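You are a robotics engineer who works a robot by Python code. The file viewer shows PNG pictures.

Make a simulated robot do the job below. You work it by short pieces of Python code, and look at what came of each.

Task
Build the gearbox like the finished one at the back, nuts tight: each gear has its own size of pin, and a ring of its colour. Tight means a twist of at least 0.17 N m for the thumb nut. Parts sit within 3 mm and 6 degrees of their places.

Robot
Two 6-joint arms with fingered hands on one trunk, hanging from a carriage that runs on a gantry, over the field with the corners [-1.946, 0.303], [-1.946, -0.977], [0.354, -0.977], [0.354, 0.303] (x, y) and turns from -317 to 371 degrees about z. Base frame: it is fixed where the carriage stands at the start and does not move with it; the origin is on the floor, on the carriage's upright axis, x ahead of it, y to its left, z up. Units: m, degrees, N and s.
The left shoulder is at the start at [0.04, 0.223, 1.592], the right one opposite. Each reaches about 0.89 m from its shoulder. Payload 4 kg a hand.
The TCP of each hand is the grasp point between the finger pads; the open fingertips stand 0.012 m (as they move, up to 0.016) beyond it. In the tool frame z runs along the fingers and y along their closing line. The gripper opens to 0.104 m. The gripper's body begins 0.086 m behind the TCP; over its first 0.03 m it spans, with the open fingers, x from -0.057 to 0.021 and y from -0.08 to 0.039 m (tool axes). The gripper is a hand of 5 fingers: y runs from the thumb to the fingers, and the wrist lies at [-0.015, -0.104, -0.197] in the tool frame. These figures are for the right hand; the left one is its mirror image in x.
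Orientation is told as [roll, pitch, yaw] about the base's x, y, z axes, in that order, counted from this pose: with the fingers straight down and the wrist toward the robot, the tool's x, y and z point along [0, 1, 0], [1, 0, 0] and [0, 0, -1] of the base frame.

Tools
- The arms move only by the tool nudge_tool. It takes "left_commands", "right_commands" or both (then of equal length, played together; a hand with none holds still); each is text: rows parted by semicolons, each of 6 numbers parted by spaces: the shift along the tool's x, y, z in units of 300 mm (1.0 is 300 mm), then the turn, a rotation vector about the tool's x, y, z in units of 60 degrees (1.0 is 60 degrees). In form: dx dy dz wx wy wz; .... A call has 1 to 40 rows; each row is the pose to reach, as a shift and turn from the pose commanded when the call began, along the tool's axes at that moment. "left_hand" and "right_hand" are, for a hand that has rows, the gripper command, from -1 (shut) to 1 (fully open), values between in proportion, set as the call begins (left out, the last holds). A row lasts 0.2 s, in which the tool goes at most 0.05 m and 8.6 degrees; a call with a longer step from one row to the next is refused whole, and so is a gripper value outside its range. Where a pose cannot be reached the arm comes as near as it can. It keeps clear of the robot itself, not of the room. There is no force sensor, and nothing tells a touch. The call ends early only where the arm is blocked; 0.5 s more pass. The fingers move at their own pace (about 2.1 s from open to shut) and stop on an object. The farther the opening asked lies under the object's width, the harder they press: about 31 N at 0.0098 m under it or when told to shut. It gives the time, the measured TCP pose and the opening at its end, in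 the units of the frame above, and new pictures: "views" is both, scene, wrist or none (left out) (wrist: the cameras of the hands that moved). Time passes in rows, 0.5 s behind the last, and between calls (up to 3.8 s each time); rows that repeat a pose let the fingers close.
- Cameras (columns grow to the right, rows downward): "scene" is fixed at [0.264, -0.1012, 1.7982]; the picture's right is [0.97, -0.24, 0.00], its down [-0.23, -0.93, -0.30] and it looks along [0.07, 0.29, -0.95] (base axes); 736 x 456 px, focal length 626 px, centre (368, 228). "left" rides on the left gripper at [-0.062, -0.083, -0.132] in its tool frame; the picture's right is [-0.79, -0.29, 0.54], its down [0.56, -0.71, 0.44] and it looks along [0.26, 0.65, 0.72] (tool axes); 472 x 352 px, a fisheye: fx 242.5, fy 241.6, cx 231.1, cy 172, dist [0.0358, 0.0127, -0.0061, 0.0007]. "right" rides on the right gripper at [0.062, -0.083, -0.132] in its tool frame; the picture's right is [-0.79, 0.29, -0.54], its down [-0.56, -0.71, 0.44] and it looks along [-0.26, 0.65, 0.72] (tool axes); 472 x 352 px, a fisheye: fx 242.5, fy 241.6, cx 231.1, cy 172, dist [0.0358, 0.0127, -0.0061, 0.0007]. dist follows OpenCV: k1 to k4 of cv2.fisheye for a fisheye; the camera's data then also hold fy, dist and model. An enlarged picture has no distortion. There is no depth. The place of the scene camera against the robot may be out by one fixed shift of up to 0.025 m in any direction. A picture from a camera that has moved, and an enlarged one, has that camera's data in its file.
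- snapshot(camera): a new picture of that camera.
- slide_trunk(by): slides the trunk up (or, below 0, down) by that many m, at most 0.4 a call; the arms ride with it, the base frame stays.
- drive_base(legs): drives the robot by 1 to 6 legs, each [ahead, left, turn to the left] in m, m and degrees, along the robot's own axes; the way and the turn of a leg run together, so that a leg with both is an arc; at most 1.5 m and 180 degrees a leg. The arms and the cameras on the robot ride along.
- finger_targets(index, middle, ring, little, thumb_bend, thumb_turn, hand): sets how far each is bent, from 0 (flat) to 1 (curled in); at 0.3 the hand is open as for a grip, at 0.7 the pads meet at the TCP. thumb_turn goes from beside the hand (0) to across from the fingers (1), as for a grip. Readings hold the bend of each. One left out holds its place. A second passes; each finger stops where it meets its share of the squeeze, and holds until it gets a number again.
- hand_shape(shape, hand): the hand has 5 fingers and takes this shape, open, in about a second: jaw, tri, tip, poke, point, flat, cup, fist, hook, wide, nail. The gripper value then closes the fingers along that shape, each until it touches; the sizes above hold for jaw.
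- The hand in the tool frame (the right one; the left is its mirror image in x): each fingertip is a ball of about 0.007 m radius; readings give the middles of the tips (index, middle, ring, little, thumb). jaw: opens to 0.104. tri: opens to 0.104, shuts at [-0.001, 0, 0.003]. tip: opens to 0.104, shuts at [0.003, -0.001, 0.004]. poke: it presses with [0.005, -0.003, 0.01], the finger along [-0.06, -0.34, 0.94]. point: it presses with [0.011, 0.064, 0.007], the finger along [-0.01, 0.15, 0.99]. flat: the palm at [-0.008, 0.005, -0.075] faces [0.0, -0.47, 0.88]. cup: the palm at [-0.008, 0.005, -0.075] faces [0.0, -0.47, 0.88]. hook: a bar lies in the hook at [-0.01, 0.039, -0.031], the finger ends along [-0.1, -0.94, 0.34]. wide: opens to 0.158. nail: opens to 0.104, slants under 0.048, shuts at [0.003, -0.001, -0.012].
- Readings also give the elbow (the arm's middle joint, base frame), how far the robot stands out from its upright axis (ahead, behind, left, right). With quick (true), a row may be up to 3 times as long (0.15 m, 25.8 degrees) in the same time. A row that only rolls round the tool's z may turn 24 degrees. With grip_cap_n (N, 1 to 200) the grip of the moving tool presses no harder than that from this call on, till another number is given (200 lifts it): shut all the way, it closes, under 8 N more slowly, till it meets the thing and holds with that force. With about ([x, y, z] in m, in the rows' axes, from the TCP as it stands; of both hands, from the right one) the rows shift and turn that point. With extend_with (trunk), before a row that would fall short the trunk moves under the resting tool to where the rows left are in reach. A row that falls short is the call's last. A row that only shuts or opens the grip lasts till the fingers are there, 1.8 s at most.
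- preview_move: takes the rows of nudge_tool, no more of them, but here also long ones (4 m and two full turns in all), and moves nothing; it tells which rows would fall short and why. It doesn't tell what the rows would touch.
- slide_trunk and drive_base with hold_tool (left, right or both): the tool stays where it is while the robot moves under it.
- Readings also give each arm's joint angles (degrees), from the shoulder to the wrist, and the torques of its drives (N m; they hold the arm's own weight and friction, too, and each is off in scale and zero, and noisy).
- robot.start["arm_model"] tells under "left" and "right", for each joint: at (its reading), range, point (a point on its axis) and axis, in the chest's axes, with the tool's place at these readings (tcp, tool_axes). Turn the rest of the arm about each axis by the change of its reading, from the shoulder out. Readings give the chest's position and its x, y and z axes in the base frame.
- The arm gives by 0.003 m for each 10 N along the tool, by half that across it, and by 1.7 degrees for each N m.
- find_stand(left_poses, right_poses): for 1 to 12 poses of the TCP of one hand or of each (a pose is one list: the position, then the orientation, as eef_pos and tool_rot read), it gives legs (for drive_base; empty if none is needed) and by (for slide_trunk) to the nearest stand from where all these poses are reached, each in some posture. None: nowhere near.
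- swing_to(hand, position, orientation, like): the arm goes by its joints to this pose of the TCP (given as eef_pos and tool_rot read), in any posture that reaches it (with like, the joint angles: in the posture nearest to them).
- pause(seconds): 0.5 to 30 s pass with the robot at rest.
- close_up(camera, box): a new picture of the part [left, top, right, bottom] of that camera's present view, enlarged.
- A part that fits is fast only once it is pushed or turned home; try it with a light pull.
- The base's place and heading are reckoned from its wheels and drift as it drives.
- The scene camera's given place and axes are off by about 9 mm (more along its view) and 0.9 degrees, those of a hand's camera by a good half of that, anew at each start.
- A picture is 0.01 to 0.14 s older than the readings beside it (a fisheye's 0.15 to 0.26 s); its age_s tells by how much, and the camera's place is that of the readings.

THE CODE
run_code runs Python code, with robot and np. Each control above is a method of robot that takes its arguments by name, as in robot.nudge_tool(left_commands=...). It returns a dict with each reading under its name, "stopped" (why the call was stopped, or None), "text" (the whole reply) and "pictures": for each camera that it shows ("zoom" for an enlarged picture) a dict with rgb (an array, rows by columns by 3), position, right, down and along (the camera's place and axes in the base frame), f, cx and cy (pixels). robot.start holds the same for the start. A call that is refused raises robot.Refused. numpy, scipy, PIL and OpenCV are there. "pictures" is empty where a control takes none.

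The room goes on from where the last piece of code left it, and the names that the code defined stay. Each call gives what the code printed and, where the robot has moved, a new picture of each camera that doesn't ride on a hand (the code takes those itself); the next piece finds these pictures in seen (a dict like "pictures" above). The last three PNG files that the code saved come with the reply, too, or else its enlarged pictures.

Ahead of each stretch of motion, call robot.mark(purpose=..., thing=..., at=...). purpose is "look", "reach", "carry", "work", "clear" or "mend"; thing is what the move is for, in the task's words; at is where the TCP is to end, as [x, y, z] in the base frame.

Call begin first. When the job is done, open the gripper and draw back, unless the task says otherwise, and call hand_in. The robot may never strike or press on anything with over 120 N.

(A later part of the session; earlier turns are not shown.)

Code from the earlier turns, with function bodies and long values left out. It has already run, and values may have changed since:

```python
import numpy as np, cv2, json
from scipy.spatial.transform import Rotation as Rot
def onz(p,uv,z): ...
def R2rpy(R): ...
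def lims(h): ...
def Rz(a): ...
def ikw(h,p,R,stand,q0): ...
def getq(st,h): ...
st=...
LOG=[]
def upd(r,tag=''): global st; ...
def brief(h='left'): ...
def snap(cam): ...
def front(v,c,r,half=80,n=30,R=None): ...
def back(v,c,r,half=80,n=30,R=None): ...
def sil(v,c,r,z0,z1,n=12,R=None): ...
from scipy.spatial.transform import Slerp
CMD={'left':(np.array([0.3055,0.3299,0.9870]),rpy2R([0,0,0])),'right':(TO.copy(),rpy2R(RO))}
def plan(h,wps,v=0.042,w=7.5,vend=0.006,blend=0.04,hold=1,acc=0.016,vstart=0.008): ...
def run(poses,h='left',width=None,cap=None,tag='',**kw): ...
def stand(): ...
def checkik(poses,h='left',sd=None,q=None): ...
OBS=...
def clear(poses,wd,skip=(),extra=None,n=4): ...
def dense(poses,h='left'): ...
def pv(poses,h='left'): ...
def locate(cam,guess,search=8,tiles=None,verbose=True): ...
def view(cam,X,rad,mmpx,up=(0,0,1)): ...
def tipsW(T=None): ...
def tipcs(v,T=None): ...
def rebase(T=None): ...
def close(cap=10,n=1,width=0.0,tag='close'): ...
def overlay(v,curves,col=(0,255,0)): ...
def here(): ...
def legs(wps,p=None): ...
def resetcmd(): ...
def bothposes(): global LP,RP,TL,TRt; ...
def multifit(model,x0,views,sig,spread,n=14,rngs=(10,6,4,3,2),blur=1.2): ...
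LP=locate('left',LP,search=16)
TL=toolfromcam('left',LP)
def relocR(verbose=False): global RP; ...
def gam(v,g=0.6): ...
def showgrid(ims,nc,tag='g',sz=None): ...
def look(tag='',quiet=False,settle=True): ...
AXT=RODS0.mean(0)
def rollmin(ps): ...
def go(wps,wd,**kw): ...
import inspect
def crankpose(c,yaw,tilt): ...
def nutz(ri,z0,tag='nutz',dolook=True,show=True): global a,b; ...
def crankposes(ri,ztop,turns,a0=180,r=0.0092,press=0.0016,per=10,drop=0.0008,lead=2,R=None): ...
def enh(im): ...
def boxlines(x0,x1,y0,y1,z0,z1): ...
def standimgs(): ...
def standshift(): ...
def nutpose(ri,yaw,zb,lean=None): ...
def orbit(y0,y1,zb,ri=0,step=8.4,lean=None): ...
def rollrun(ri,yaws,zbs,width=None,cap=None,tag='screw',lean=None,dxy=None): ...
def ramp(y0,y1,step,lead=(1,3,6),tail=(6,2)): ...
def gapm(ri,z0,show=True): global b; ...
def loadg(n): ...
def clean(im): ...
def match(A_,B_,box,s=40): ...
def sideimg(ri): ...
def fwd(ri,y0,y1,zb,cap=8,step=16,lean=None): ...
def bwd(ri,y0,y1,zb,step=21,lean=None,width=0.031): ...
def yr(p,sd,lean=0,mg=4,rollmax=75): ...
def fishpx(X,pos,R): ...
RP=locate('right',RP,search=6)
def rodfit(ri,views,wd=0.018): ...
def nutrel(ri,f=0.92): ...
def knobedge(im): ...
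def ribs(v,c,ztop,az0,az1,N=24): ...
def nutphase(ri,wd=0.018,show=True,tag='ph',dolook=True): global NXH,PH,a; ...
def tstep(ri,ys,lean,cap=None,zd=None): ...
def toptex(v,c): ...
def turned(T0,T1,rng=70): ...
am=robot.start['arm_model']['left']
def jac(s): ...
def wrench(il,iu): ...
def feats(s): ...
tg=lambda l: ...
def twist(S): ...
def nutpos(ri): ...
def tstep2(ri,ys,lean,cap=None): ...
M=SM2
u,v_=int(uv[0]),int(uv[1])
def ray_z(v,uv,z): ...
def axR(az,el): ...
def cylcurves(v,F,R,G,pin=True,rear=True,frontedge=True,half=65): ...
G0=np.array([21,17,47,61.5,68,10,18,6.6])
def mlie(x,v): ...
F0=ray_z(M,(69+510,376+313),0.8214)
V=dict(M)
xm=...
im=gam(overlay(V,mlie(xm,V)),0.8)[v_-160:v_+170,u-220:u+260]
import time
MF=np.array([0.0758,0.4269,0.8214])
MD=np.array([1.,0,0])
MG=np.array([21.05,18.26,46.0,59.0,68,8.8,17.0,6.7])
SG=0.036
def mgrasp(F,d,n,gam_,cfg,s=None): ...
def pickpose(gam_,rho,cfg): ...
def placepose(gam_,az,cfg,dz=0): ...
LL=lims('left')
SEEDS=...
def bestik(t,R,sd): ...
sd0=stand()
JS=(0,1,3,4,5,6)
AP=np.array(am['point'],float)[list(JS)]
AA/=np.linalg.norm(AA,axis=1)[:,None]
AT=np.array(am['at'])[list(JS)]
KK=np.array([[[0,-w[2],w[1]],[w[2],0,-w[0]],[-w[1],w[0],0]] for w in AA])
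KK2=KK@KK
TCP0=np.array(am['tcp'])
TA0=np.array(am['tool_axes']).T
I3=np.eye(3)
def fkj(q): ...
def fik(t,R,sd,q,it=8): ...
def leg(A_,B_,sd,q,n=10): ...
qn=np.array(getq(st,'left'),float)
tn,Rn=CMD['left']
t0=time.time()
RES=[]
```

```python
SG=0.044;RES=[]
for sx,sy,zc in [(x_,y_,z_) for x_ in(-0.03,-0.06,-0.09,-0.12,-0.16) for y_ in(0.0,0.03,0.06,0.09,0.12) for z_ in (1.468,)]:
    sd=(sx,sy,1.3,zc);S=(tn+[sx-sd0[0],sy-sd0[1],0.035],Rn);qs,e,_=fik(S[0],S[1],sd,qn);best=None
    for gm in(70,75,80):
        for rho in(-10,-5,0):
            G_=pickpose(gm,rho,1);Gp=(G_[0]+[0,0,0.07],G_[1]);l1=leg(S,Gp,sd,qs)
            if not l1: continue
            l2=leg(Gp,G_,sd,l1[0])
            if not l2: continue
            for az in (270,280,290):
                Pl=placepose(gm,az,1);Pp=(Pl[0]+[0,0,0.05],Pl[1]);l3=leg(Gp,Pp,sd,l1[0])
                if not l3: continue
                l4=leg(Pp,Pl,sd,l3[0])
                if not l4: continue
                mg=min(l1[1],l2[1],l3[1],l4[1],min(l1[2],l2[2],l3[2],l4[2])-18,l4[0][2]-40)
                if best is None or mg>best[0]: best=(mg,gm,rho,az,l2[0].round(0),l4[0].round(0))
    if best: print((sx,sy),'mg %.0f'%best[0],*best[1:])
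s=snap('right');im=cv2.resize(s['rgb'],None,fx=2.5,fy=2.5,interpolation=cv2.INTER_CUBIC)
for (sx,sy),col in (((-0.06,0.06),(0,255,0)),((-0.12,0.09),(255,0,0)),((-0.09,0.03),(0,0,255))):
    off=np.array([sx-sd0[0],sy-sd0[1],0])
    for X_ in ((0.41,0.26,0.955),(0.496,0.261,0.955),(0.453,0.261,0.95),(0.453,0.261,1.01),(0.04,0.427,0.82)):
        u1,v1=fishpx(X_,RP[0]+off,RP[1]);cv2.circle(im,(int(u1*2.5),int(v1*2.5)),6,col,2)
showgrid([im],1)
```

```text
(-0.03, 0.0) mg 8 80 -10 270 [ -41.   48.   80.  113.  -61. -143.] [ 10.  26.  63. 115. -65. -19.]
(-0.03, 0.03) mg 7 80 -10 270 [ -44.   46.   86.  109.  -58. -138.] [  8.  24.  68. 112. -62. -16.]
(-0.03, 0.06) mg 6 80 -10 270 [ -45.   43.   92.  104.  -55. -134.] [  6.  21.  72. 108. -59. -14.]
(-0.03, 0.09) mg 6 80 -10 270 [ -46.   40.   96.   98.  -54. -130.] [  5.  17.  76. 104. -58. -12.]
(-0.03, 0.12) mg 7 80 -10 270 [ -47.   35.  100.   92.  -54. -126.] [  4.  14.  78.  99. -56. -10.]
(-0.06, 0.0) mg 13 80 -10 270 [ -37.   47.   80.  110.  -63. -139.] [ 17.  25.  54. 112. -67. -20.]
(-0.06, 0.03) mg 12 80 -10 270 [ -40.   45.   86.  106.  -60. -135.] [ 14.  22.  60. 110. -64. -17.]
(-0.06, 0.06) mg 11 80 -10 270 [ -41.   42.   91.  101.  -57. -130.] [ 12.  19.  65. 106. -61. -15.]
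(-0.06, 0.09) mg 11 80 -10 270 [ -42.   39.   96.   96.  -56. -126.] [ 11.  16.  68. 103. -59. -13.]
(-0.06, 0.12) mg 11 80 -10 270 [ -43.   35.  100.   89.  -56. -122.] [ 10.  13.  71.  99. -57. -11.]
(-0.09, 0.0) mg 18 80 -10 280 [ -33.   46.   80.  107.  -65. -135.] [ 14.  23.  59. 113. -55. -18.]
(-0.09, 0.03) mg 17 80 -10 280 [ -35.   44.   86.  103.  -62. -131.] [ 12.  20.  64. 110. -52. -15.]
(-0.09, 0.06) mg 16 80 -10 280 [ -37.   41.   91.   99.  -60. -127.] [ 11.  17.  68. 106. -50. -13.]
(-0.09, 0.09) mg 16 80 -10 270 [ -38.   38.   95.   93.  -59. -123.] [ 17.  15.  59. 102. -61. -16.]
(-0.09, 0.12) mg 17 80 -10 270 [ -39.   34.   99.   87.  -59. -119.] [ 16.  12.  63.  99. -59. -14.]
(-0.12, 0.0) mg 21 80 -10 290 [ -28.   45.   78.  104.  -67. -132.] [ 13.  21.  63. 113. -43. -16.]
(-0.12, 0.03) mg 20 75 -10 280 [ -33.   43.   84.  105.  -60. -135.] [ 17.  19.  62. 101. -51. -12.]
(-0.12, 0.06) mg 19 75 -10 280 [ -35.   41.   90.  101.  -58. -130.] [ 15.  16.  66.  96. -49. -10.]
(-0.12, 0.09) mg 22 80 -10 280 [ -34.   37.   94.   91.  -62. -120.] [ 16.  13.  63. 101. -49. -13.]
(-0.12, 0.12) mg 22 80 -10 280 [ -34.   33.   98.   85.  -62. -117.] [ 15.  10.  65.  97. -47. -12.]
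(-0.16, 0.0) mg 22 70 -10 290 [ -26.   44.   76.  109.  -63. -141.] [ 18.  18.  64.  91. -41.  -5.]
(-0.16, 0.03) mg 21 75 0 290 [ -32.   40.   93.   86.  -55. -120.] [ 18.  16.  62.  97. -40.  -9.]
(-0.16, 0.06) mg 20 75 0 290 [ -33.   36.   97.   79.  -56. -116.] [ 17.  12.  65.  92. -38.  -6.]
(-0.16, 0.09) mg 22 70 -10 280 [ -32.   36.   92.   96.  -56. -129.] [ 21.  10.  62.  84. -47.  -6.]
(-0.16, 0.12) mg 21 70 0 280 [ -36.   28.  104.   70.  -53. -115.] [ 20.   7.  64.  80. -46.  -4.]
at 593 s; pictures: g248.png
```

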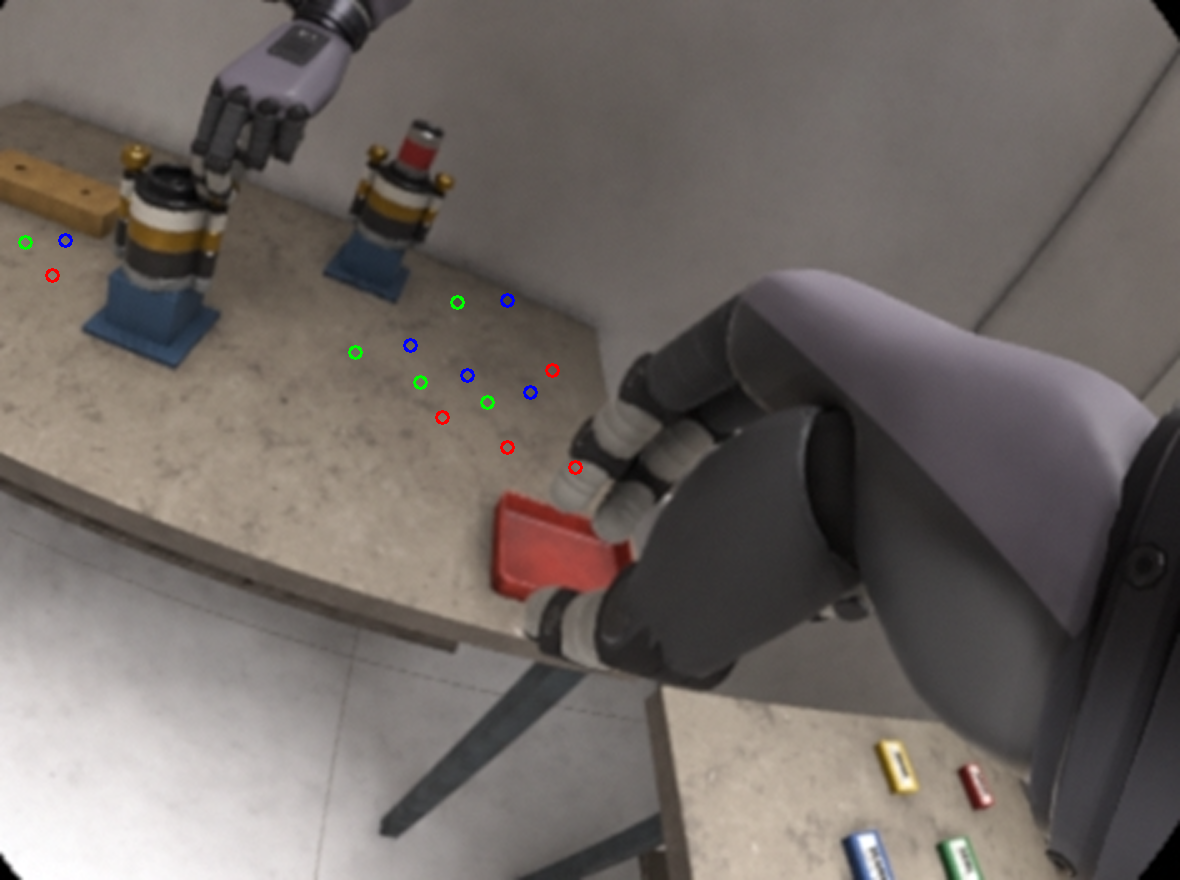

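```python
p0,R0=CMD['left'];robot.mark(purpose='clear',thing='thumb nut',at=list(p0+[0,0,0.04]))
run([(p0,R0)]*2+plan('left',[(p0+[0,0,0.04],R0)],hold=0,vend=0.012),width=0.033,cap=12,tag='release')
look('released');xl,i1=nutpos(0);xr,i2=nutpos(1);showgrid([i1[1],i2[1]],2)
G_=pickpose(78,-8,1);robot.mark(purpose='reach',thing='motor',at=list(G_[0]))
L_=legs([(-0.09,0.03,here()[2])]);print(L_)
r=robot.drive_base(legs=L_);upd(r,'drive');print(r['stopped'],r['robot x, y, heading'],r['chest position'],r['left_eef_pos'],r['left_tool_rot'],r['right_eef_pos'],r['right_tool_rot'],r['left_elbow'])
```

```text
release rows 5 cmd [0.4957 0.2604 0.9956] [  0.  -1. -97.] read-cmd [-0.9  0.4  2.9] [ 0.19 -0.12  0.1 ] w 0.0338 chest z 1.4683 t 596.2
loc left 11 tiles 670 pts med 0.085 d [-0.15 -0.56  0.07] [-0.013  0.081 -0.008] sd [0.02 0.04 0.02]
  tool(vis)-cmd [-0.77  0.12  1.2 ] [ 0.15 -0.02  0.  ] vis-read [ 0.1 -0.3 -1.8]
multifit score 10.83 [409.85 261.24 959.2    0.22  -0.04]
multifit score 10.28 [495.87 260.08 959.16   0.19   0.14]
[[-0.27327582650494, 0.12758273844075438, 0.0]]
None [-0.0826, 0.033, 1.1] [-0.0809, 0.0295, 1.469] [0.2261, 0.3826, 0.9976] [0.1, -0.7, -96.9] [0.4728, 0.0384, 1.0476] [10.1, -17.9, 76.4] [-0.0641, 0.4974, 1.2233]
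at 599 s; pictures: scene, g249.png
```

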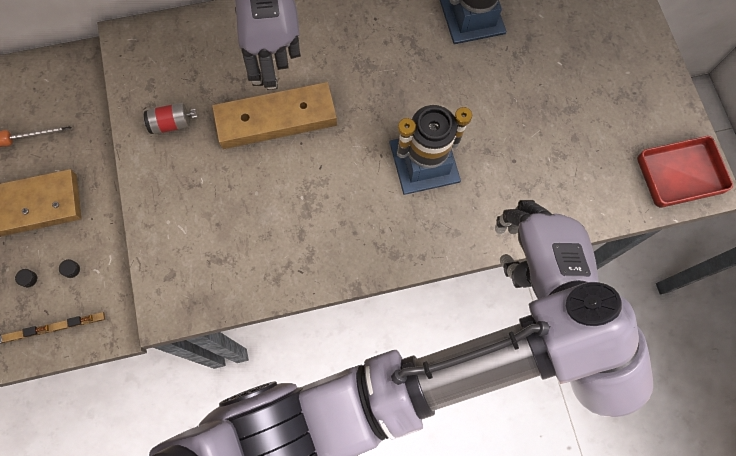

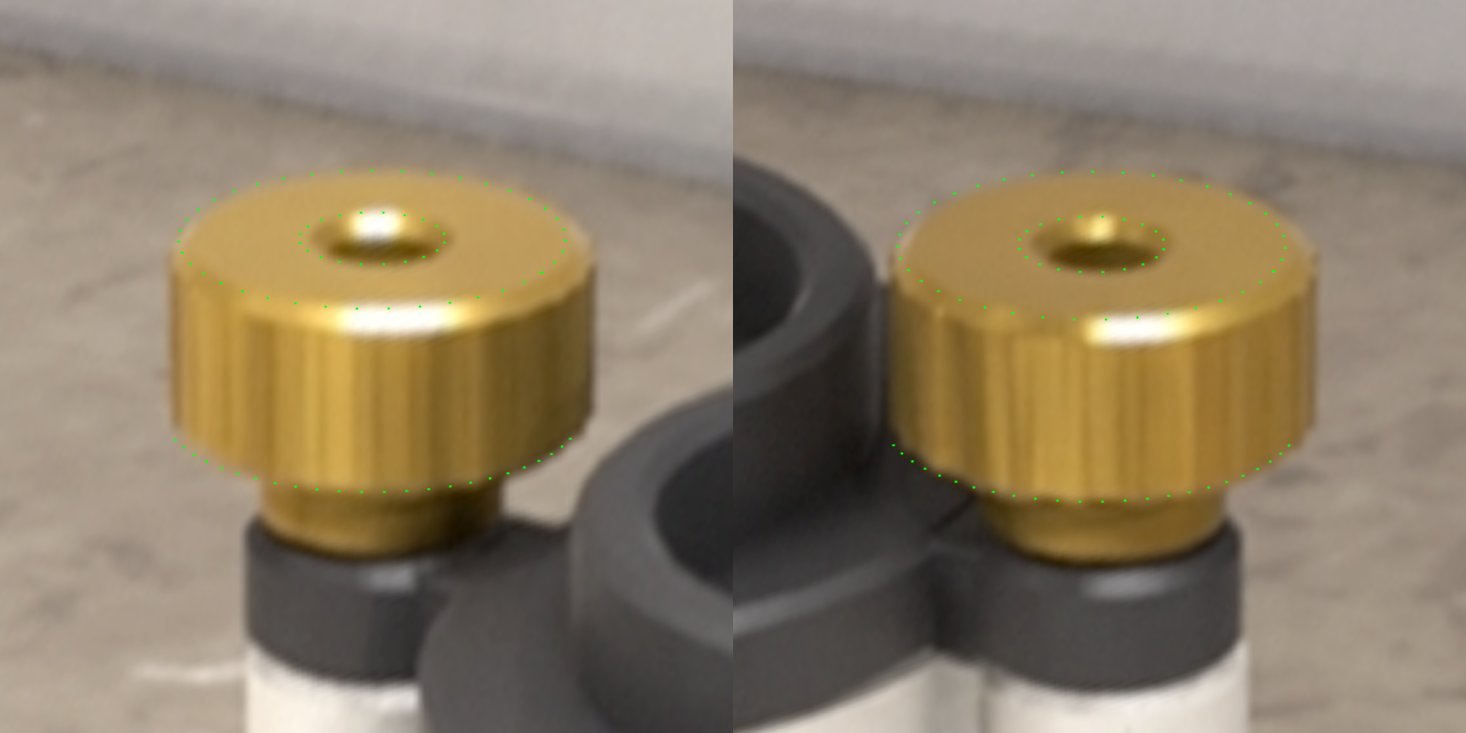

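```python
upd(robot.pause(seconds=0.5),'pause')
resetcmd();bothposes()
RP=locate('right',RP,search=30);RP=locate('right',RP,search=6)
LP=locate('left',LP,search=30)
look('after drive',settle=False);print(CMD['left'][0],TL[0],stand())
b=view('right',np.r_[AXT,0.945],(0.062,0.05),0.135)
def collarm(x,v,hole=True):
    c=x[:3]/1e3;z=np.array([0,0,1.])
    cs=[back(v,c+z*0.0089,0.026,60,30),back(v,c,0.0214,50,24),front(v,c+z*0.010,0.0226,50,24),front(v,c-z*0.0068,0.035,50,30)]
    if hole: cs+=[back(v,c,0.0092,60,12)]
    return cs
xc=multifit(collarm,np.r_[452.85,260.65,941.0],[b],[1,1,.1],[.3,.3,.01],n=6,rngs=(8,5,3,2))
print('between the nuts',(xl[:2]+xr[:2])/2)
v2=view('left',MF-[0.025,0,0],(0.06,0.05),0.135)
showgrid([gam(overlay(b,collarm(xc,b)),0.6),gam(overlay(v2,mlie(xm,v2)),0.8)],2)
```

```text
loc right 9 tiles 888 pts med 0.071 d [-0.26  0.22  0.21] [-0.06   0.038  0.068] sd [0.03 0.02 0.02]
loc right 9 tiles 884 pts med 0.071 d [-0. -0.  0.] [ 0.  0. -0.] sd [0.03 0.02 0.02]
loc left 10 tiles 639 pts med 0.060 d [ 0.15 -0.88 -0.6 ] [ 0.011  0.03  -0.007] sd [0.03 0.03 0.02]
loc left 10 tiles 640 pts med 0.060 d [ 0.15 -0.87 -0.61] [ 0.01   0.029 -0.007] sd [0.03 0.03 0.02]
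  tool(vis)-cmd [ 0.07 -0.85 -0.65] [ 0.01  0.03 -0.01] vis-read [ 0.4 -1.2 -0.8]
[0.2261 0.3823 0.9975] [0.2262 0.3815 0.9968] (-0.0813, 0.0297, 1.1, 1.469)
multifit score 5.68 [452.81 260.46 941.25]
between the nuts [452.8566 260.6635]
at 600 s; pictures: scene, g250.png
```

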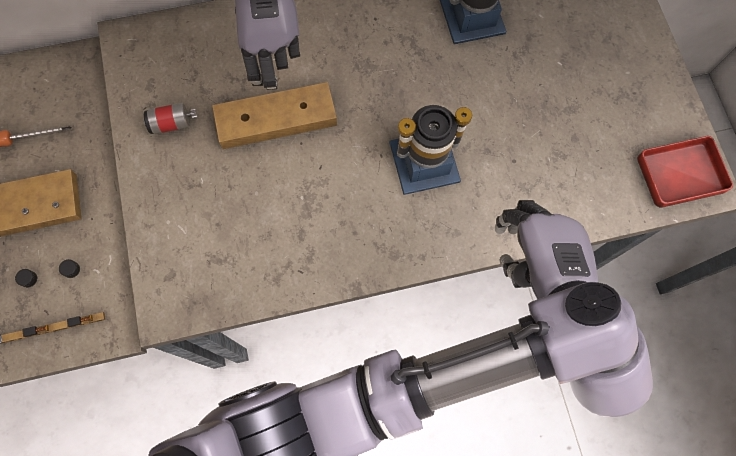

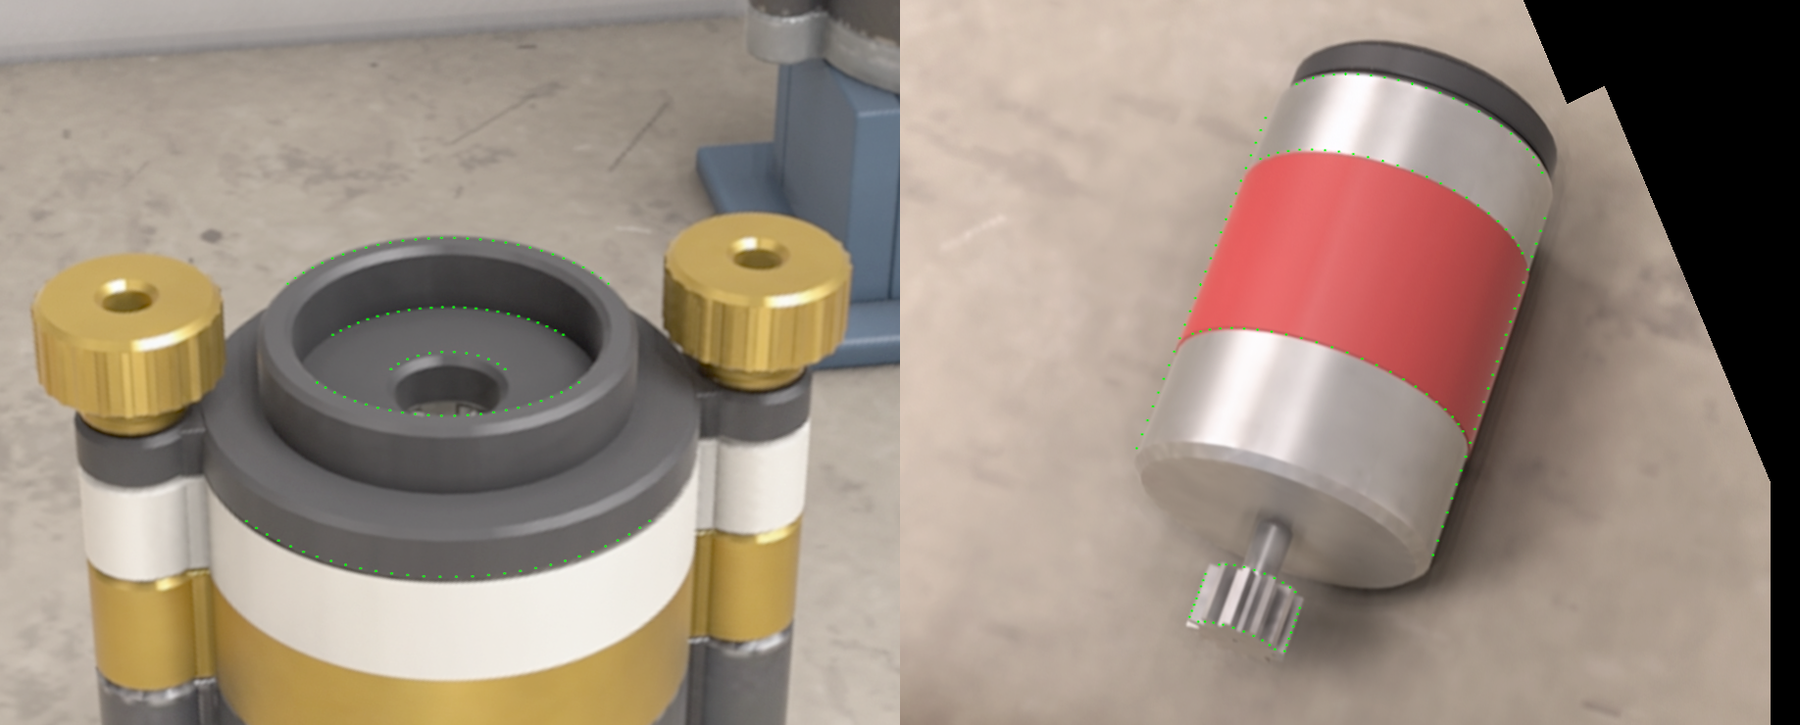

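```python
import inspect
for k,v_ in OBS.items(): print(k,v_)
print(SG,MG,MF,MD,AXT,xm)
brief();brief('right')
from PIL import Image
for c in ['scene','left','right']:
    r=robot.snapshot(camera=c);Image.fromarray(r['pictures'][c]['rgb']).save(f'/tmp/{c}.png')
```

```text
rodL (np.float64(0.40985), np.float64(0.26079), 0.003, 0.9533)
rodR (np.float64(0.49586), np.float64(0.26099), 0.003, 0.9533)
stack (np.float64(0.45311999999999997), np.float64(0.26081), 0.035, 0.941)
model (0.605, 0.54, 0.06, 1.02)
motor (0.041, 0.429, 0.04, 0.84)
wood0 (0.155, 0.425, 0.045, 0.835)
wood1 (0.2, 0.425, 0.045, 0.835)
wood2 (0.25, 0.425, 0.045, 0.835)
wood3 (0.29, 0.425, 0.045, 0.835)
earL (0.41, 0.2608, 0.0087, 0.941)
earR (0.496, 0.261, 0.0087, 0.941)
collar (np.float64(0.45331999999999995), np.float64(0.26081), 0.026, 0.951)
nutL (np.float64(0.40956952220870885), np.float64(0.2610262368796598), 0.0128, 0.959)
nutR (np.float64(0.495587999585777), np.float64(0.26140789089180183), 0.0128, 0.959)
0.044 [21.05 18.26 46.   59.   68.    8.8  17.    6.7 ] [0.0758 0.4269 0.8214] [1. 0. 0.] [0.4531 0.2608] [ 75.7814 426.914    0.0686  21.1055  18.255   46.0202  59.0116  67.9988   8.7932  17.0227   6.6204]
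left pos [0.2258 0.3827 0.9976] rot [0.1, -0.7, -96.9] w 0.0338 q [-10.6, 45.0, 0.0, 112.2, 81.7, -89.6, -80.9] chest [-0.0813, 0.0297, 1.469] t 599.5
right pos [0.4725 0.0384 1.0477] rot [10.1, -17.9, 76.4] w 0.0239 q [31.4, -11.1, 0.0, 73.3, 45.1, -91.7, -61.4] chest [-0.0813, 0.0297, 1.469] t 599.5
at 600 s; pictures: scene.png, left.png, right.png
```

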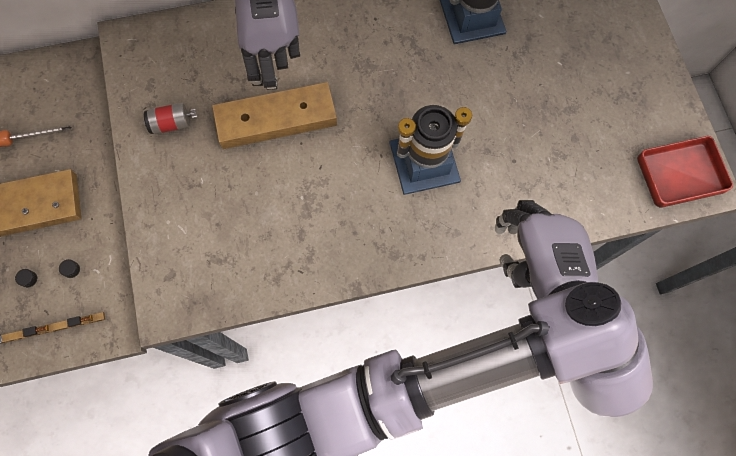

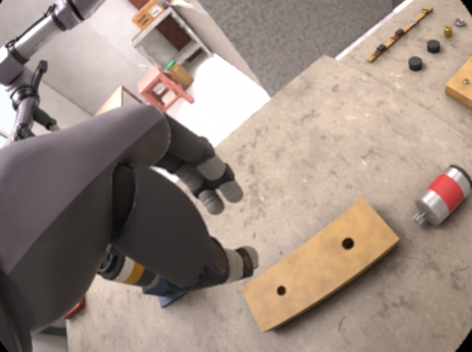

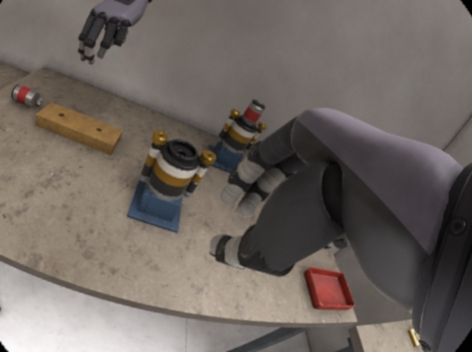

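```python
PK=pickpose(78,-8,1);PL=placepose(78,278,1,0)
print(PK[0],R2rpy(PK[1]));print(PK[1].round(3));print(PL[0],R2rpy(PL[1]));print(PL[1].round(3))
print(st['left_fingertips'])
```

```text
[0.0309 0.4267 0.8233] [ 12.  -8. -90.]
[[ 0.978  0.     0.208]
 [ 0.029 -0.99  -0.136]
 [ 0.206  0.139 -0.969]]
[0.4534 0.2627 0.9859] [-78.   0.   8.]
[[-0.029  0.99   0.136]
 [ 0.206  0.139 -0.969]
 [-0.978  0.    -0.208]]
[[-0.008, 0.0241, 0.004], [0.0099, 0.0238, 0.0038], [0.026, -0.0058, -0.0561], [0.0422, -0.0097, -0.0623], [-0.0001, -0.0241, 0.0034]]
at 600 s; pictures: none, as the robot has not moved
```

```python
relocR()
Mc=MF-MD*0.028
vs=[view('scene',Mc,(0.055,0.04),0.2),view('left',Mc,(0.055,0.04),0.2),view('right',Mc,(0.055,0.04),0.2)]
ims=[overlay(v,mlie(xm,v)) for v in vs]+[v['rgb'] for v in vs]
showgrid(ims,3)
vm=[view('right',[0.605,0.54,0.97],(0.07,0.07),0.2)]
showgrid([v['rgb'] for v in vm],1)
```

```text
side cam moved [ 0.  0. -0.]
at 600 s; pictures: g251.png, g252.png
```

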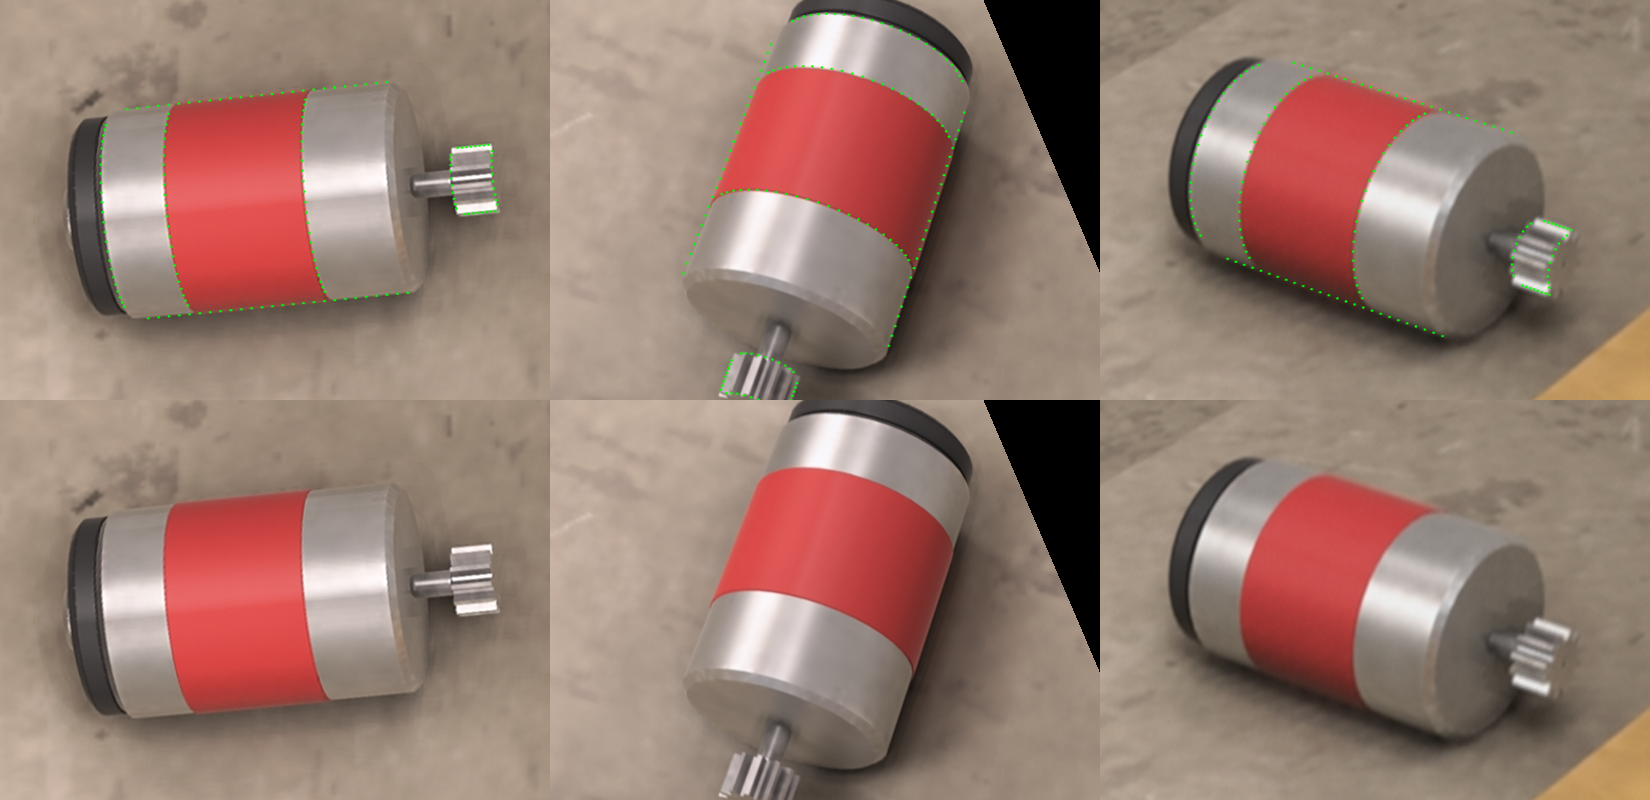

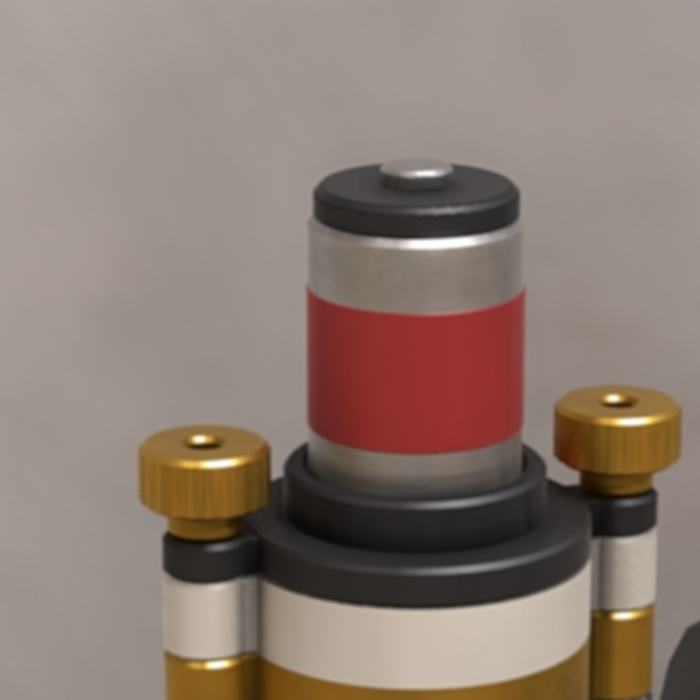

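```python
AXT=np.array([0.4528,0.2605])
DEEP=0.0015
def pk(dz=0):
    t,R=pickpose(78,-8,1);return t+R[:,2]*DEEP+[0,0,dz],R
def pl(dz=0):
    t,R=placepose(78,278,1,dz);return t+R[:,2]*DEEP,R
sv=CMD['left']
w1=[(pk(0.065)[0]+[0.005,0,0],pk()[1]),pk(0.005)]
ps=plan('left',w1,blend=0.04);q1=checkik(ps);print(len(ps),rollmin(ps));clear(dense(ps),0.062);print(pv(ps))
CMD['left']=pk()
Rm=lambda u:Slerp([0,1],Rot.from_matrix([pk()[1],pl()[1]]))(u).as_matrix()
w2=[(pk(0.11)[0]+[0.0,0,0],Rm(0.05)),(np.array([0.26,0.36,1.06]),Rm(0.55)),(pl(0.075)[0],pl()[1]),pl(0.033)]
ps2=plan('left',w2,blend=[0.05,0.1,0.03],v=0.036,w=7.0);q=q1.copy()
for t,R in ps2:
    q,e=ikw('left',t,R,stand(),q);print(t.round(3),np.round(R2rpy(R)),q.round(),'%.4f'%e)
print(LL)
CMD['left']=sv
```

```text
ik: err 0.0001 margin 16.7 maxstep 11.9 min|j6| 45 end [ -39.   45.   89.  104.  -57. -133.]
11 [47.9 52.7 58.1 61.7 62.8 61.5 56.2 50.6 47.1 45.3 45.3]
clear: motor -10.1(thumb), wood0 57.1(little), wood1 92.5(thumb), wood2 117.1(thumb)
every row is in reach
[0.031 0.426 0.838] [ 11.  -8. -89.] [ -41.   47.   91.  107.  -55. -131.] 0.0000
[0.031 0.426 0.869] [ 10.  -9. -88.] [ -47.   55.   97.  114.  -50. -129.] 0.0001
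[0.034 0.426 0.905] [  9. -11. -87.] [ -53.   65.  102.  126.  -43. -131.] 0.0000
[0.048 0.421 0.935] [  8. -12. -85.] [ -58.   75.  105.  140.  -38. -135.] 0.0000
[0.063 0.417 0.949] [  3. -15. -80.] [ -55.   76.  104.  144.  -42. -130.] 0.0000
[0.088 0.41  0.964] [ -2. -18. -75.] [ -51.   76.  103.  144.  -45. -121.] 0.0000
[0.114 0.402 0.978] [ -7. -21. -69.] [ -45.   74.  102.  143.  -49. -110.] 0.0000
[0.141 0.395 0.993] [-13. -23. -63.] [ -39.   71.  102.  142.  -52. -100.] 0.0000
[0.168 0.387 1.008] [-19. -24. -56.] [-34.  69. 101. 140. -55. -90.] 0.0000
[0.194 0.379 1.022] [-25. -25. -50.] [-29.  66. 100. 138. -57. -80.] 0.0000
[0.22  0.37  1.034] [-32. -25. -43.] [-24.  62.  98. 136. -58. -70.] 0.0000
[0.245 0.361 1.043] [-38. -25. -36.] [-19.  59.  97. 134. -59. -61.] 0.0000
[0.271 0.351 1.051] [-44. -24. -30.] [-15.  55.  96. 131. -59. -52.] 0.0000
[0.297 0.339 1.056] [-50. -22. -23.] [-11.  51.  95. 127. -59. -43.] 0.0000
[0.323 0.327 1.059] [-55. -19. -17.] [ -8.  46.  94. 124. -58. -35.] 0.0000
[0.348 0.315 1.06 ] [-60. -16. -12.] [ -5.  42.  92. 120. -57. -27.] 0.0000
[0.373 0.302 1.06 ] [-65. -13.  -7.] [ -2.  38.  91. 115. -55. -20.] 0.0000
[0.398 0.289 1.06 ] [-70.  -9.  -2.] [  0.  34.  90. 111. -53. -12.] 0.0000
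[0.423 0.276 1.061] [-74.  -5.   3.] [  3.  30.  88. 106. -51.  -5.] 0.0000
[0.442 0.267 1.06 ] [-77.  -1.   7.] [  4.  26.  88. 102. -49.   2.] 0.0000
[0.453 0.261 1.046] [-78.   0.   8.] [  6.  24.  84. 101. -49.   2.] 0.0000
[0.453 0.261 1.029] [-78.   0.   8.] [  7.  23.  79. 103. -50.  -3.] 0.0000
[0.453 0.261 1.019] [-78.   0.   8.] [  8.  23.  77. 104. -50.  -5.] 0.0000
[0.453 0.261 1.019] [-78.   0.   8.] [  8.  23.  77. 104. -50.  -5.] 0.0000
[[ -66.  170.]
 [ -23.  147.]
 [   2.  144.]
 [-164.  164.]
 [-115.  115.]
 [-172.  172.]]
at 600 s; pictures: scene
```

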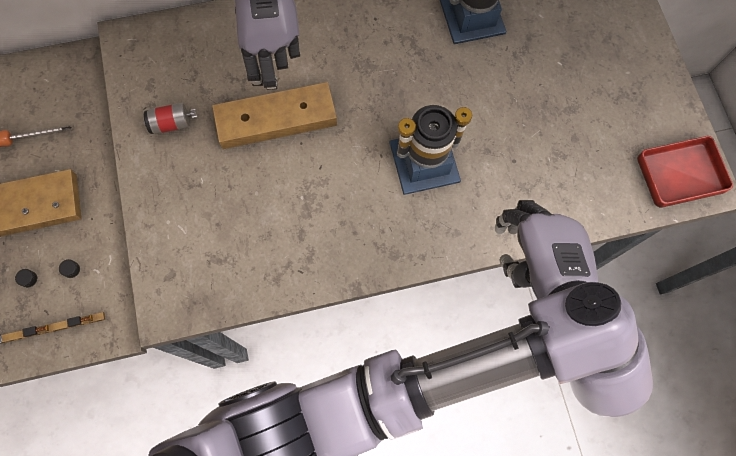

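```python
robot.mark(purpose='reach',thing='motor',at=[float(x) for x in pk()[0]])
rebase()
w1=[(pk(0.075)[0]+[0.008,0,0],pk()[1]),pk(0.003)]
r=go(w1,0.062,skip=('motor',),width=0.062,cap=18,blend=0.035,tag='to motor');brief()
look('at motor');print(st['left_fingertips']);print(tipsW().round(4))
relocR()
vs=[view('scene',Mc,(0.06,0.055),0.2),view('left',Mc,(0.06,0.055),0.2),view('right',Mc,(0.06,0.055),0.2)]
showgrid([overlay(v,mlie(xm,v)+tipcs(v)) for v in vs],3)
```

```text
ik: err 0.0001 margin 15.2 maxstep 13.0 min|j6| 43 end [ -39.   45.   88.  104.  -57. -133.]
clear: wood0 55.7(little), wood1 93.0(little), wood2 120.3(thumb), wood3 138.8(thumb)
to motor rows 11 cmd [0.0312 0.4265 0.8249] [ 12.  -8. -90.] read-cmd [ 1.9 -0.9  1.5] [ 0.1  -0.3  -0.16] w 0.0604 chest z 1.469 t 602.7
left pos [0.0331 0.4256 0.8264] rot [12.3, -7.9, -90.2] w 0.0604 q [-39.1, 44.9, 0.0, 89.1, 103.6, -56.6, -132.1] chest [-0.0813, 0.0297, 1.469] t 602.7
loc left 5 tiles 100 pts med 0.087 d [ 0.74 -2.29 -0.15] [-0.016  0.092 -0.052] sd [0.07 0.03 0.05]
  tool(vis)-cmd [ 1.62 -3.29  0.56] [ 0.03 -0.08 -0.19] vis-read [-0.3 -2.4 -1. ]
[[-0.0091, 0.0381, 0.0042], [0.0099, 0.0386, 0.0038], [0.026, -0.0058, -0.0561], [0.0422, -0.0097, -0.0623], [0.0, -0.0389, 0.003]]
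[[0.0247 0.3846 0.8247]
 [0.0432 0.3847 0.8291]
 [0.0466 0.4372 0.8843]
 [0.0611 0.4423 0.8931]
 [0.0336 0.4613 0.8171]]
  side cam moved [-0.2  0.   0. ]
at 603 s; pictures: scene, g253.png
```

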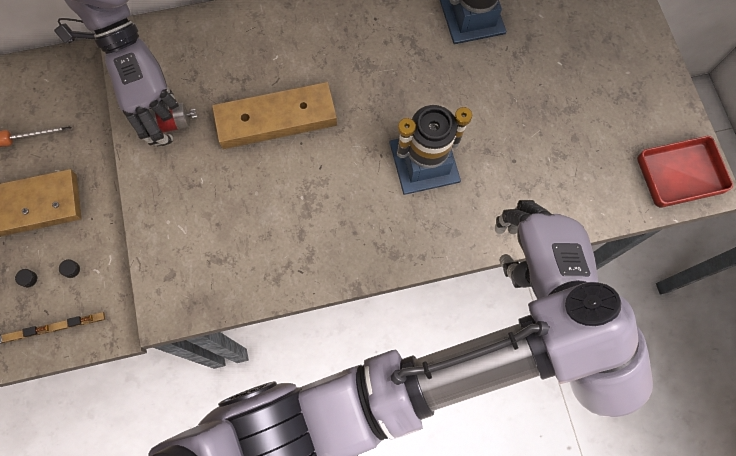

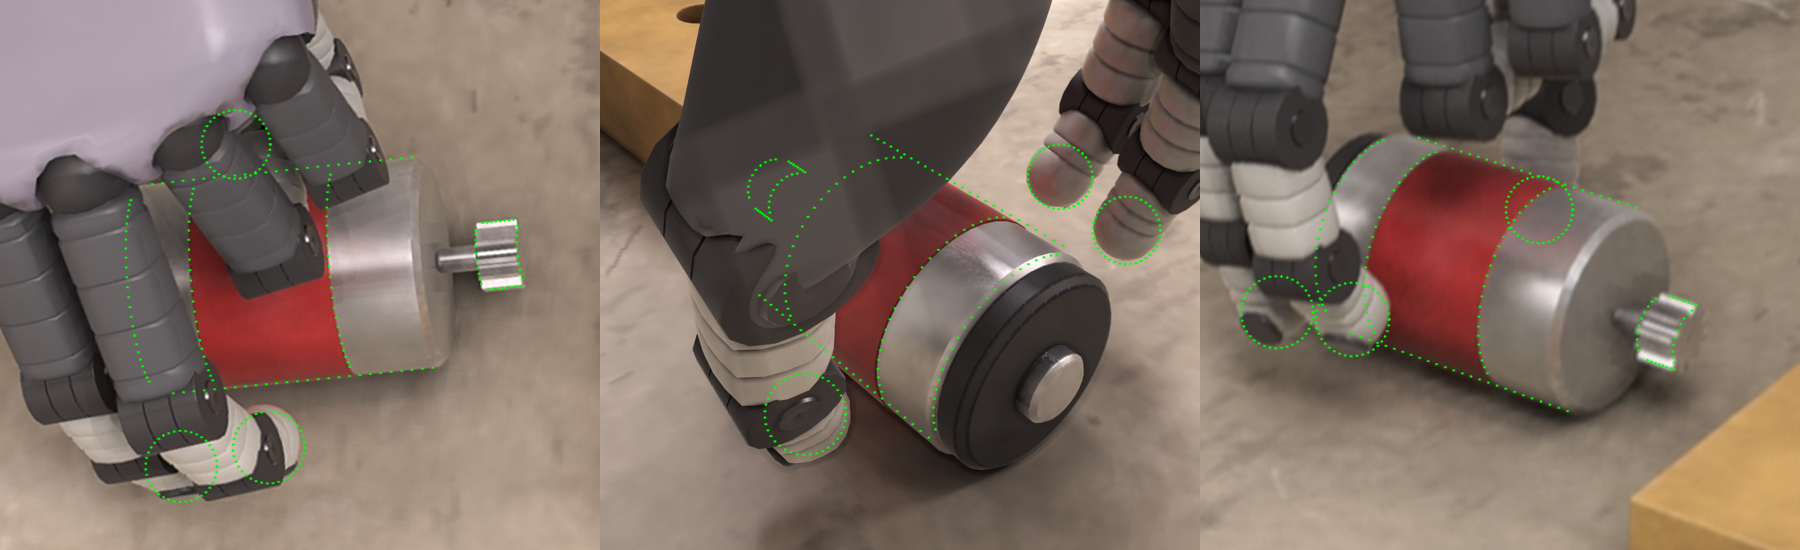

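```python
rebase();t0=CMD['left'][0];tg=pk()
tg=(tg[0]+[0.0003,-0.0002,0.0002],tg[1])
run([((t0+tg[0])/2,tg[1]),tg],width=0.052,tag='settle')
close(cap=18,n=1)
look('grip');print(st['left_fingertips'],st['left_gripper_width']);print(tipsW().round(4))
vs=[view('scene',Mc,(0.06,0.055),0.2),view('left',Mc,(0.06,0.055),0.2),view('right',Mc,(0.06,0.055),0.2)]
showgrid([overlay(v,mlie(xm,v)+tipcs(v)) for v in vs],3)
```

```text
settle rows 2 cmd [0.0315 0.4263 0.8221] [ 12.  -8. -90.] read-cmd [-0.5  2.2  1.3] [ 0.1  -0.2   0.23] w 0.0484 chest z 1.469 t 604.1
close rows 1 cmd [0.0315 0.4263 0.8221] [ 12.  -8. -90.] read-cmd [-0.8  2.5  1.3] [ 0.1  -0.1   0.21] w 0.036 chest z 1.469 t 605.2
  tips [-0.0078, 0.0256, 0.0043] [0.0096, 0.027, 0.0039] [-0.0008, -0.0253, 0.003]
loc left 5 tiles 109 pts med 0.091 d [-0.7   0.1  -0.29] [0.024 0.019 0.022] sd [0.06 0.03 0.04]
  tool(vis)-cmd [-0.84  1.39  0.49] [ 0.05 -0.04  0.31] vis-read [ 0.1 -0.8 -1. ]
[[-0.008, 0.0249, 0.0043], [0.0098, 0.026, 0.0044], [0.0256, -0.0078, -0.0626], [0.0418, -0.0087, -0.0669], [-0.0008, -0.0253, 0.003]] 0.0342
[[0.0239 0.4021 0.8202]
 [0.0413 0.4016 0.8239]
 [0.0426 0.4446 0.8874]
 [0.0575 0.4467 0.8948]
 [0.0304 0.4523 0.816 ]]
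at 606 s; pictures: scene, g254.png
```

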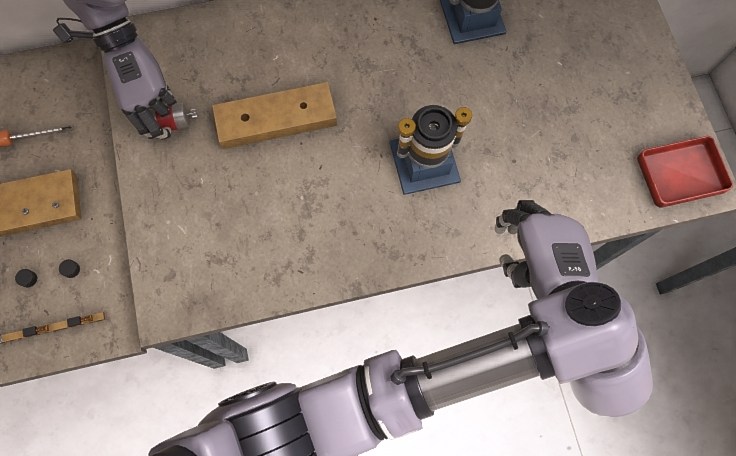

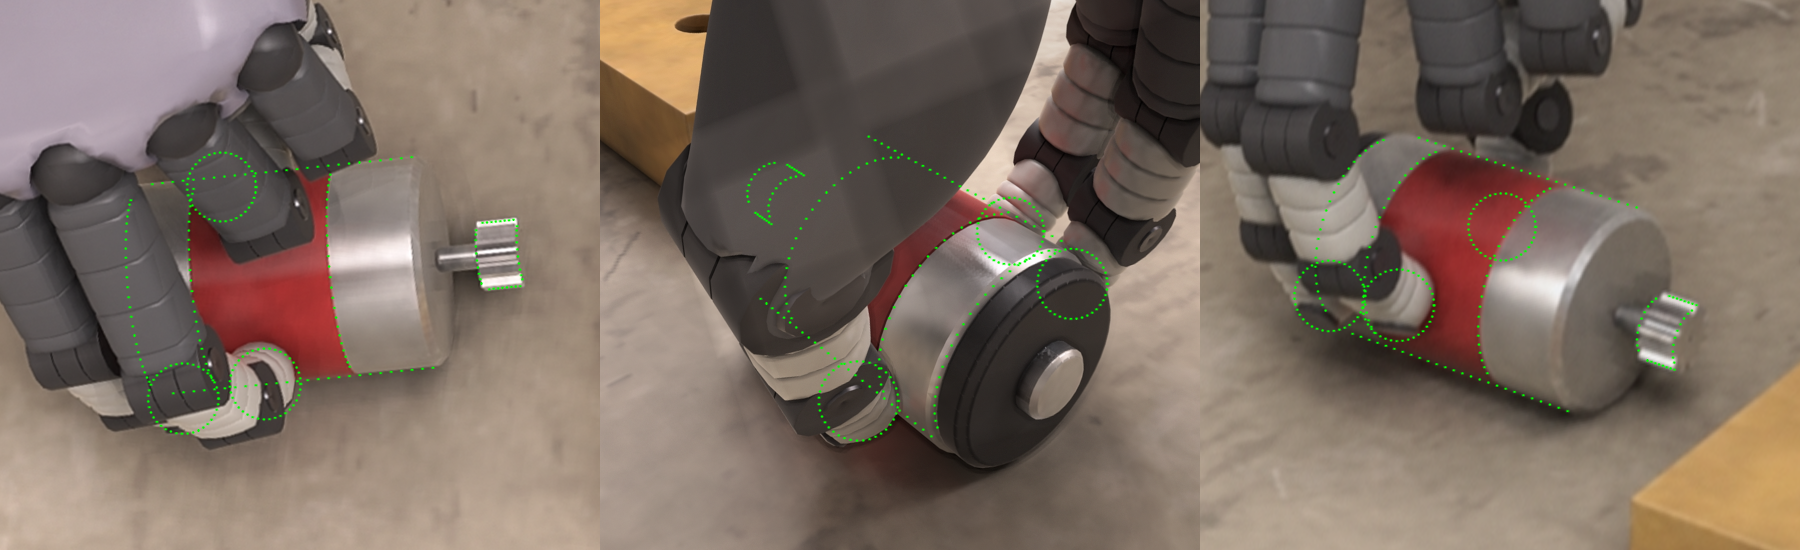

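```python
for i,(tg_,s) in enumerate(LOG):
    if tg_.startswith('close') or 'grip' in tg_ or 'shut' in tg_:
        f=np.array(s['left_fingertips']);n_=LOG[min(i+1,len(LOG)-1)][1]
        print(i,tg_,s['time'],s['left_gripper_width'],n_['left_gripper_width'],'tips y',f[[0,1,4],1],'z',f[[0,1,4],2])
print(st['text'])
vs=[view('left',tipsW()[4],(0.025,0.025),0.07),view('left',tipsW()[:2].mean(0),(0.025,0.025),0.07),view('right',tipsW()[:2].mean(0),(0.025,0.025),0.07)]
showgrid([v['rgb'] for v in vs],3)
```

```text
7 close 13.1 0.0357 0.0242 tips y [ 0.0238  0.0244 -0.0263] z [0.0042 0.0032 0.0024]
8 close 14.0 0.0242 0.0232 tips y [ 0.0183  0.018  -0.0224] z [0.0043 0.004  0.0033]
14 close 26.4 0.0456 0.0295 tips y [ 0.0286  0.0297 -0.0319] z [0.0045 0.0041 0.0025]
25 close 64.3 0.0294 0.0294 tips y [ 0.022   0.0224 -0.0225] z [0.0043 0.004  0.0024]
42 close 107.6 0.0064 0.0064 tips y [ 0.0113  0.0109 -0.0117] z [0.0043 0.0043 0.0034]
50 close 120.9 0.0096 0.01 tips y [ 0.0119  0.0116 -0.0116] z [0.0034 0.0026 0.0024]
56 close 133.5 0.0101 0.0092 tips y [ 0.0119  0.0102 -0.0133] z [0.0043 0.0037 0.003 ]
65 close 149.8 0.0068 0.0065 tips y [ 0.0129  0.0113 -0.0127] z [0.0056 0.0035 0.003 ]
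75 close 164.8 0.0639 0.064 tips y [ 0.0378  0.0376 -0.04  ] z [0.0039 0.0038 0.0036]
89 close 183.8 0.0463 0.046 tips y [ 0.0297  0.031  -0.0326] z [0.0036 0.0049 0.0032]
101 close 200.2 0.0099 0.0102 tips y [ 0.0114  0.0118 -0.0147] z [0.004  0.0024 0.0025]
110 close 212.7 0.0104 0.0101 tips y [ 0.0113  0.0113 -0.0153] z [0.0042 0.0034 0.0032]
119 close 228.1 0.0082 0.0079 tips y [ 0.011   0.0108 -0.0155] z [0.0048 0.0037 0.0028]
128 close 242.7 0.0642 0.0629 tips y [ 0.0362  0.0362 -0.0422] z [0.0046 0.0041 0.0034]
142 close 259.6 0.0465 0.0461 tips y [ 0.0304  0.03   -0.0329] z [0.0045 0.0042 0.0035]
154 close 275.3 0.0105 0.0111 tips y [ 0.0127  0.013  -0.0183] z [0.0041 0.0055 0.0042]
164 close 288.4 0.014 0.0139 tips y [ 0.0132  0.0142 -0.0158] z [0.0036 0.0035 0.0039]
180 close 307.3 0.0147 0.0001 tips y [ 0.014   0.0128 -0.017 ] z [0.0039 0.0037 0.0033]
189 close 320.0 0.0132 0.0127 tips y [ 0.0145  0.0128 -0.0155] z [0.0037 0.0057 0.0026]
204 close 339.2 0.0627 0.0626 tips y [ 0.0378  0.0386 -0.039 ] z [0.0041 0.0042 0.0034]
218 close 355.6 0.0496 0.0457 tips y [ 0.0291  0.0324 -0.0343] z [0.0035 0.0043 0.0025]
233 close 374.6 0.0184 0.0179 tips y [ 0.0134  0.015  -0.0197] z [0.0041 0.0043 0.0022]
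243 regrip 385.9 0.0274 0.0274 tips y [ 0.0206  0.0217 -0.0215] z [0.0035 0.004  0.0034]
245 close 388.1 0.0186 0.0179 tips y [ 0.0166  0.0145 -0.0169] z [0.0039 0.0039 0.0038]
287 close 477.5 0.0176 0.0193 tips y [ 0.0145  0.015  -0.0194] z [0.0038 0.0048 0.0027]
364 close 605.2 0.036 0.0342 tips y [ 0.0256  0.027  -0.0253] z [0.0043 0.0039 0.003 ]
time: 605.7
left_eef_pos: [0.0306, 0.4284, 0.8235]
left_tool_rot: [12.0, -7.9, -89.7]
left_gripper_width: 0.0342
left_shape: tri
left_bend: [0.56, 0.56, 1.0, 1.0, 0.57, 1.0]
left_fingertips: [[-0.008, 0.0249, 0.0043], [0.0098, 0.026, 0.0044], [0.0256, -0.0078, -0.0626], [0.0418, -0.0087, -0.0669], [-0.0008, -0.0253, 0.003]]
left_joint angles: [-38.7, 44.8, 0.0, 87.7, 104.4, -56.8, -133.1]
left_joint torques: [-1.88, 10.07, 0.0, 3.24, 0.16, -0.26, 0.03]
left_elbow: [-0.1794, 0.4941, 1.259]
right_eef_pos: [0.4723, 0.0384, 1.0477]
right_tool_rot: [10.1, -17.9, 76.4]
right_gripper_width: 0.0239
right_shape: tri
right_bend: [0.61, 0.61, 0.95, 0.96, 0.6, 1.0]
right_fingertips: [[0.0069, 0.0191, 0.0033], [-0.0096, 0.0197, 0.0045], [-0.0262, -0.0077, -0.0549], [-0.0417, -0.0088, -0.0628], [-0.0002, -0.0203, 0.0024]]
right_joint angles: [31.4, -11.1, 0.0, 73.3, 45.1, -91.7, -61.4]
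right_joint torques: [18.51, -2.66, 0.63, 7.78, 0.4, 0.25, 0.11]
right_elbow: [0.1622, -0.1194, 1.195]
trunk travel left (down, up): [-0.642, 0.158]
robot x, y, heading: [-0.0831, 0.0332, 1.1]
stands out: [0.628, 0.169, 0.586, 0.288]
chest position: [-0.0814, 0.0296, 1.469]
chest axes: [[0.9998, 0.0196, -0.0001], [-0.0196, 0.9998, -0.0001], [0.0001, 0.0001, 1.0]]
at 606 s; pictures: g255.png
```

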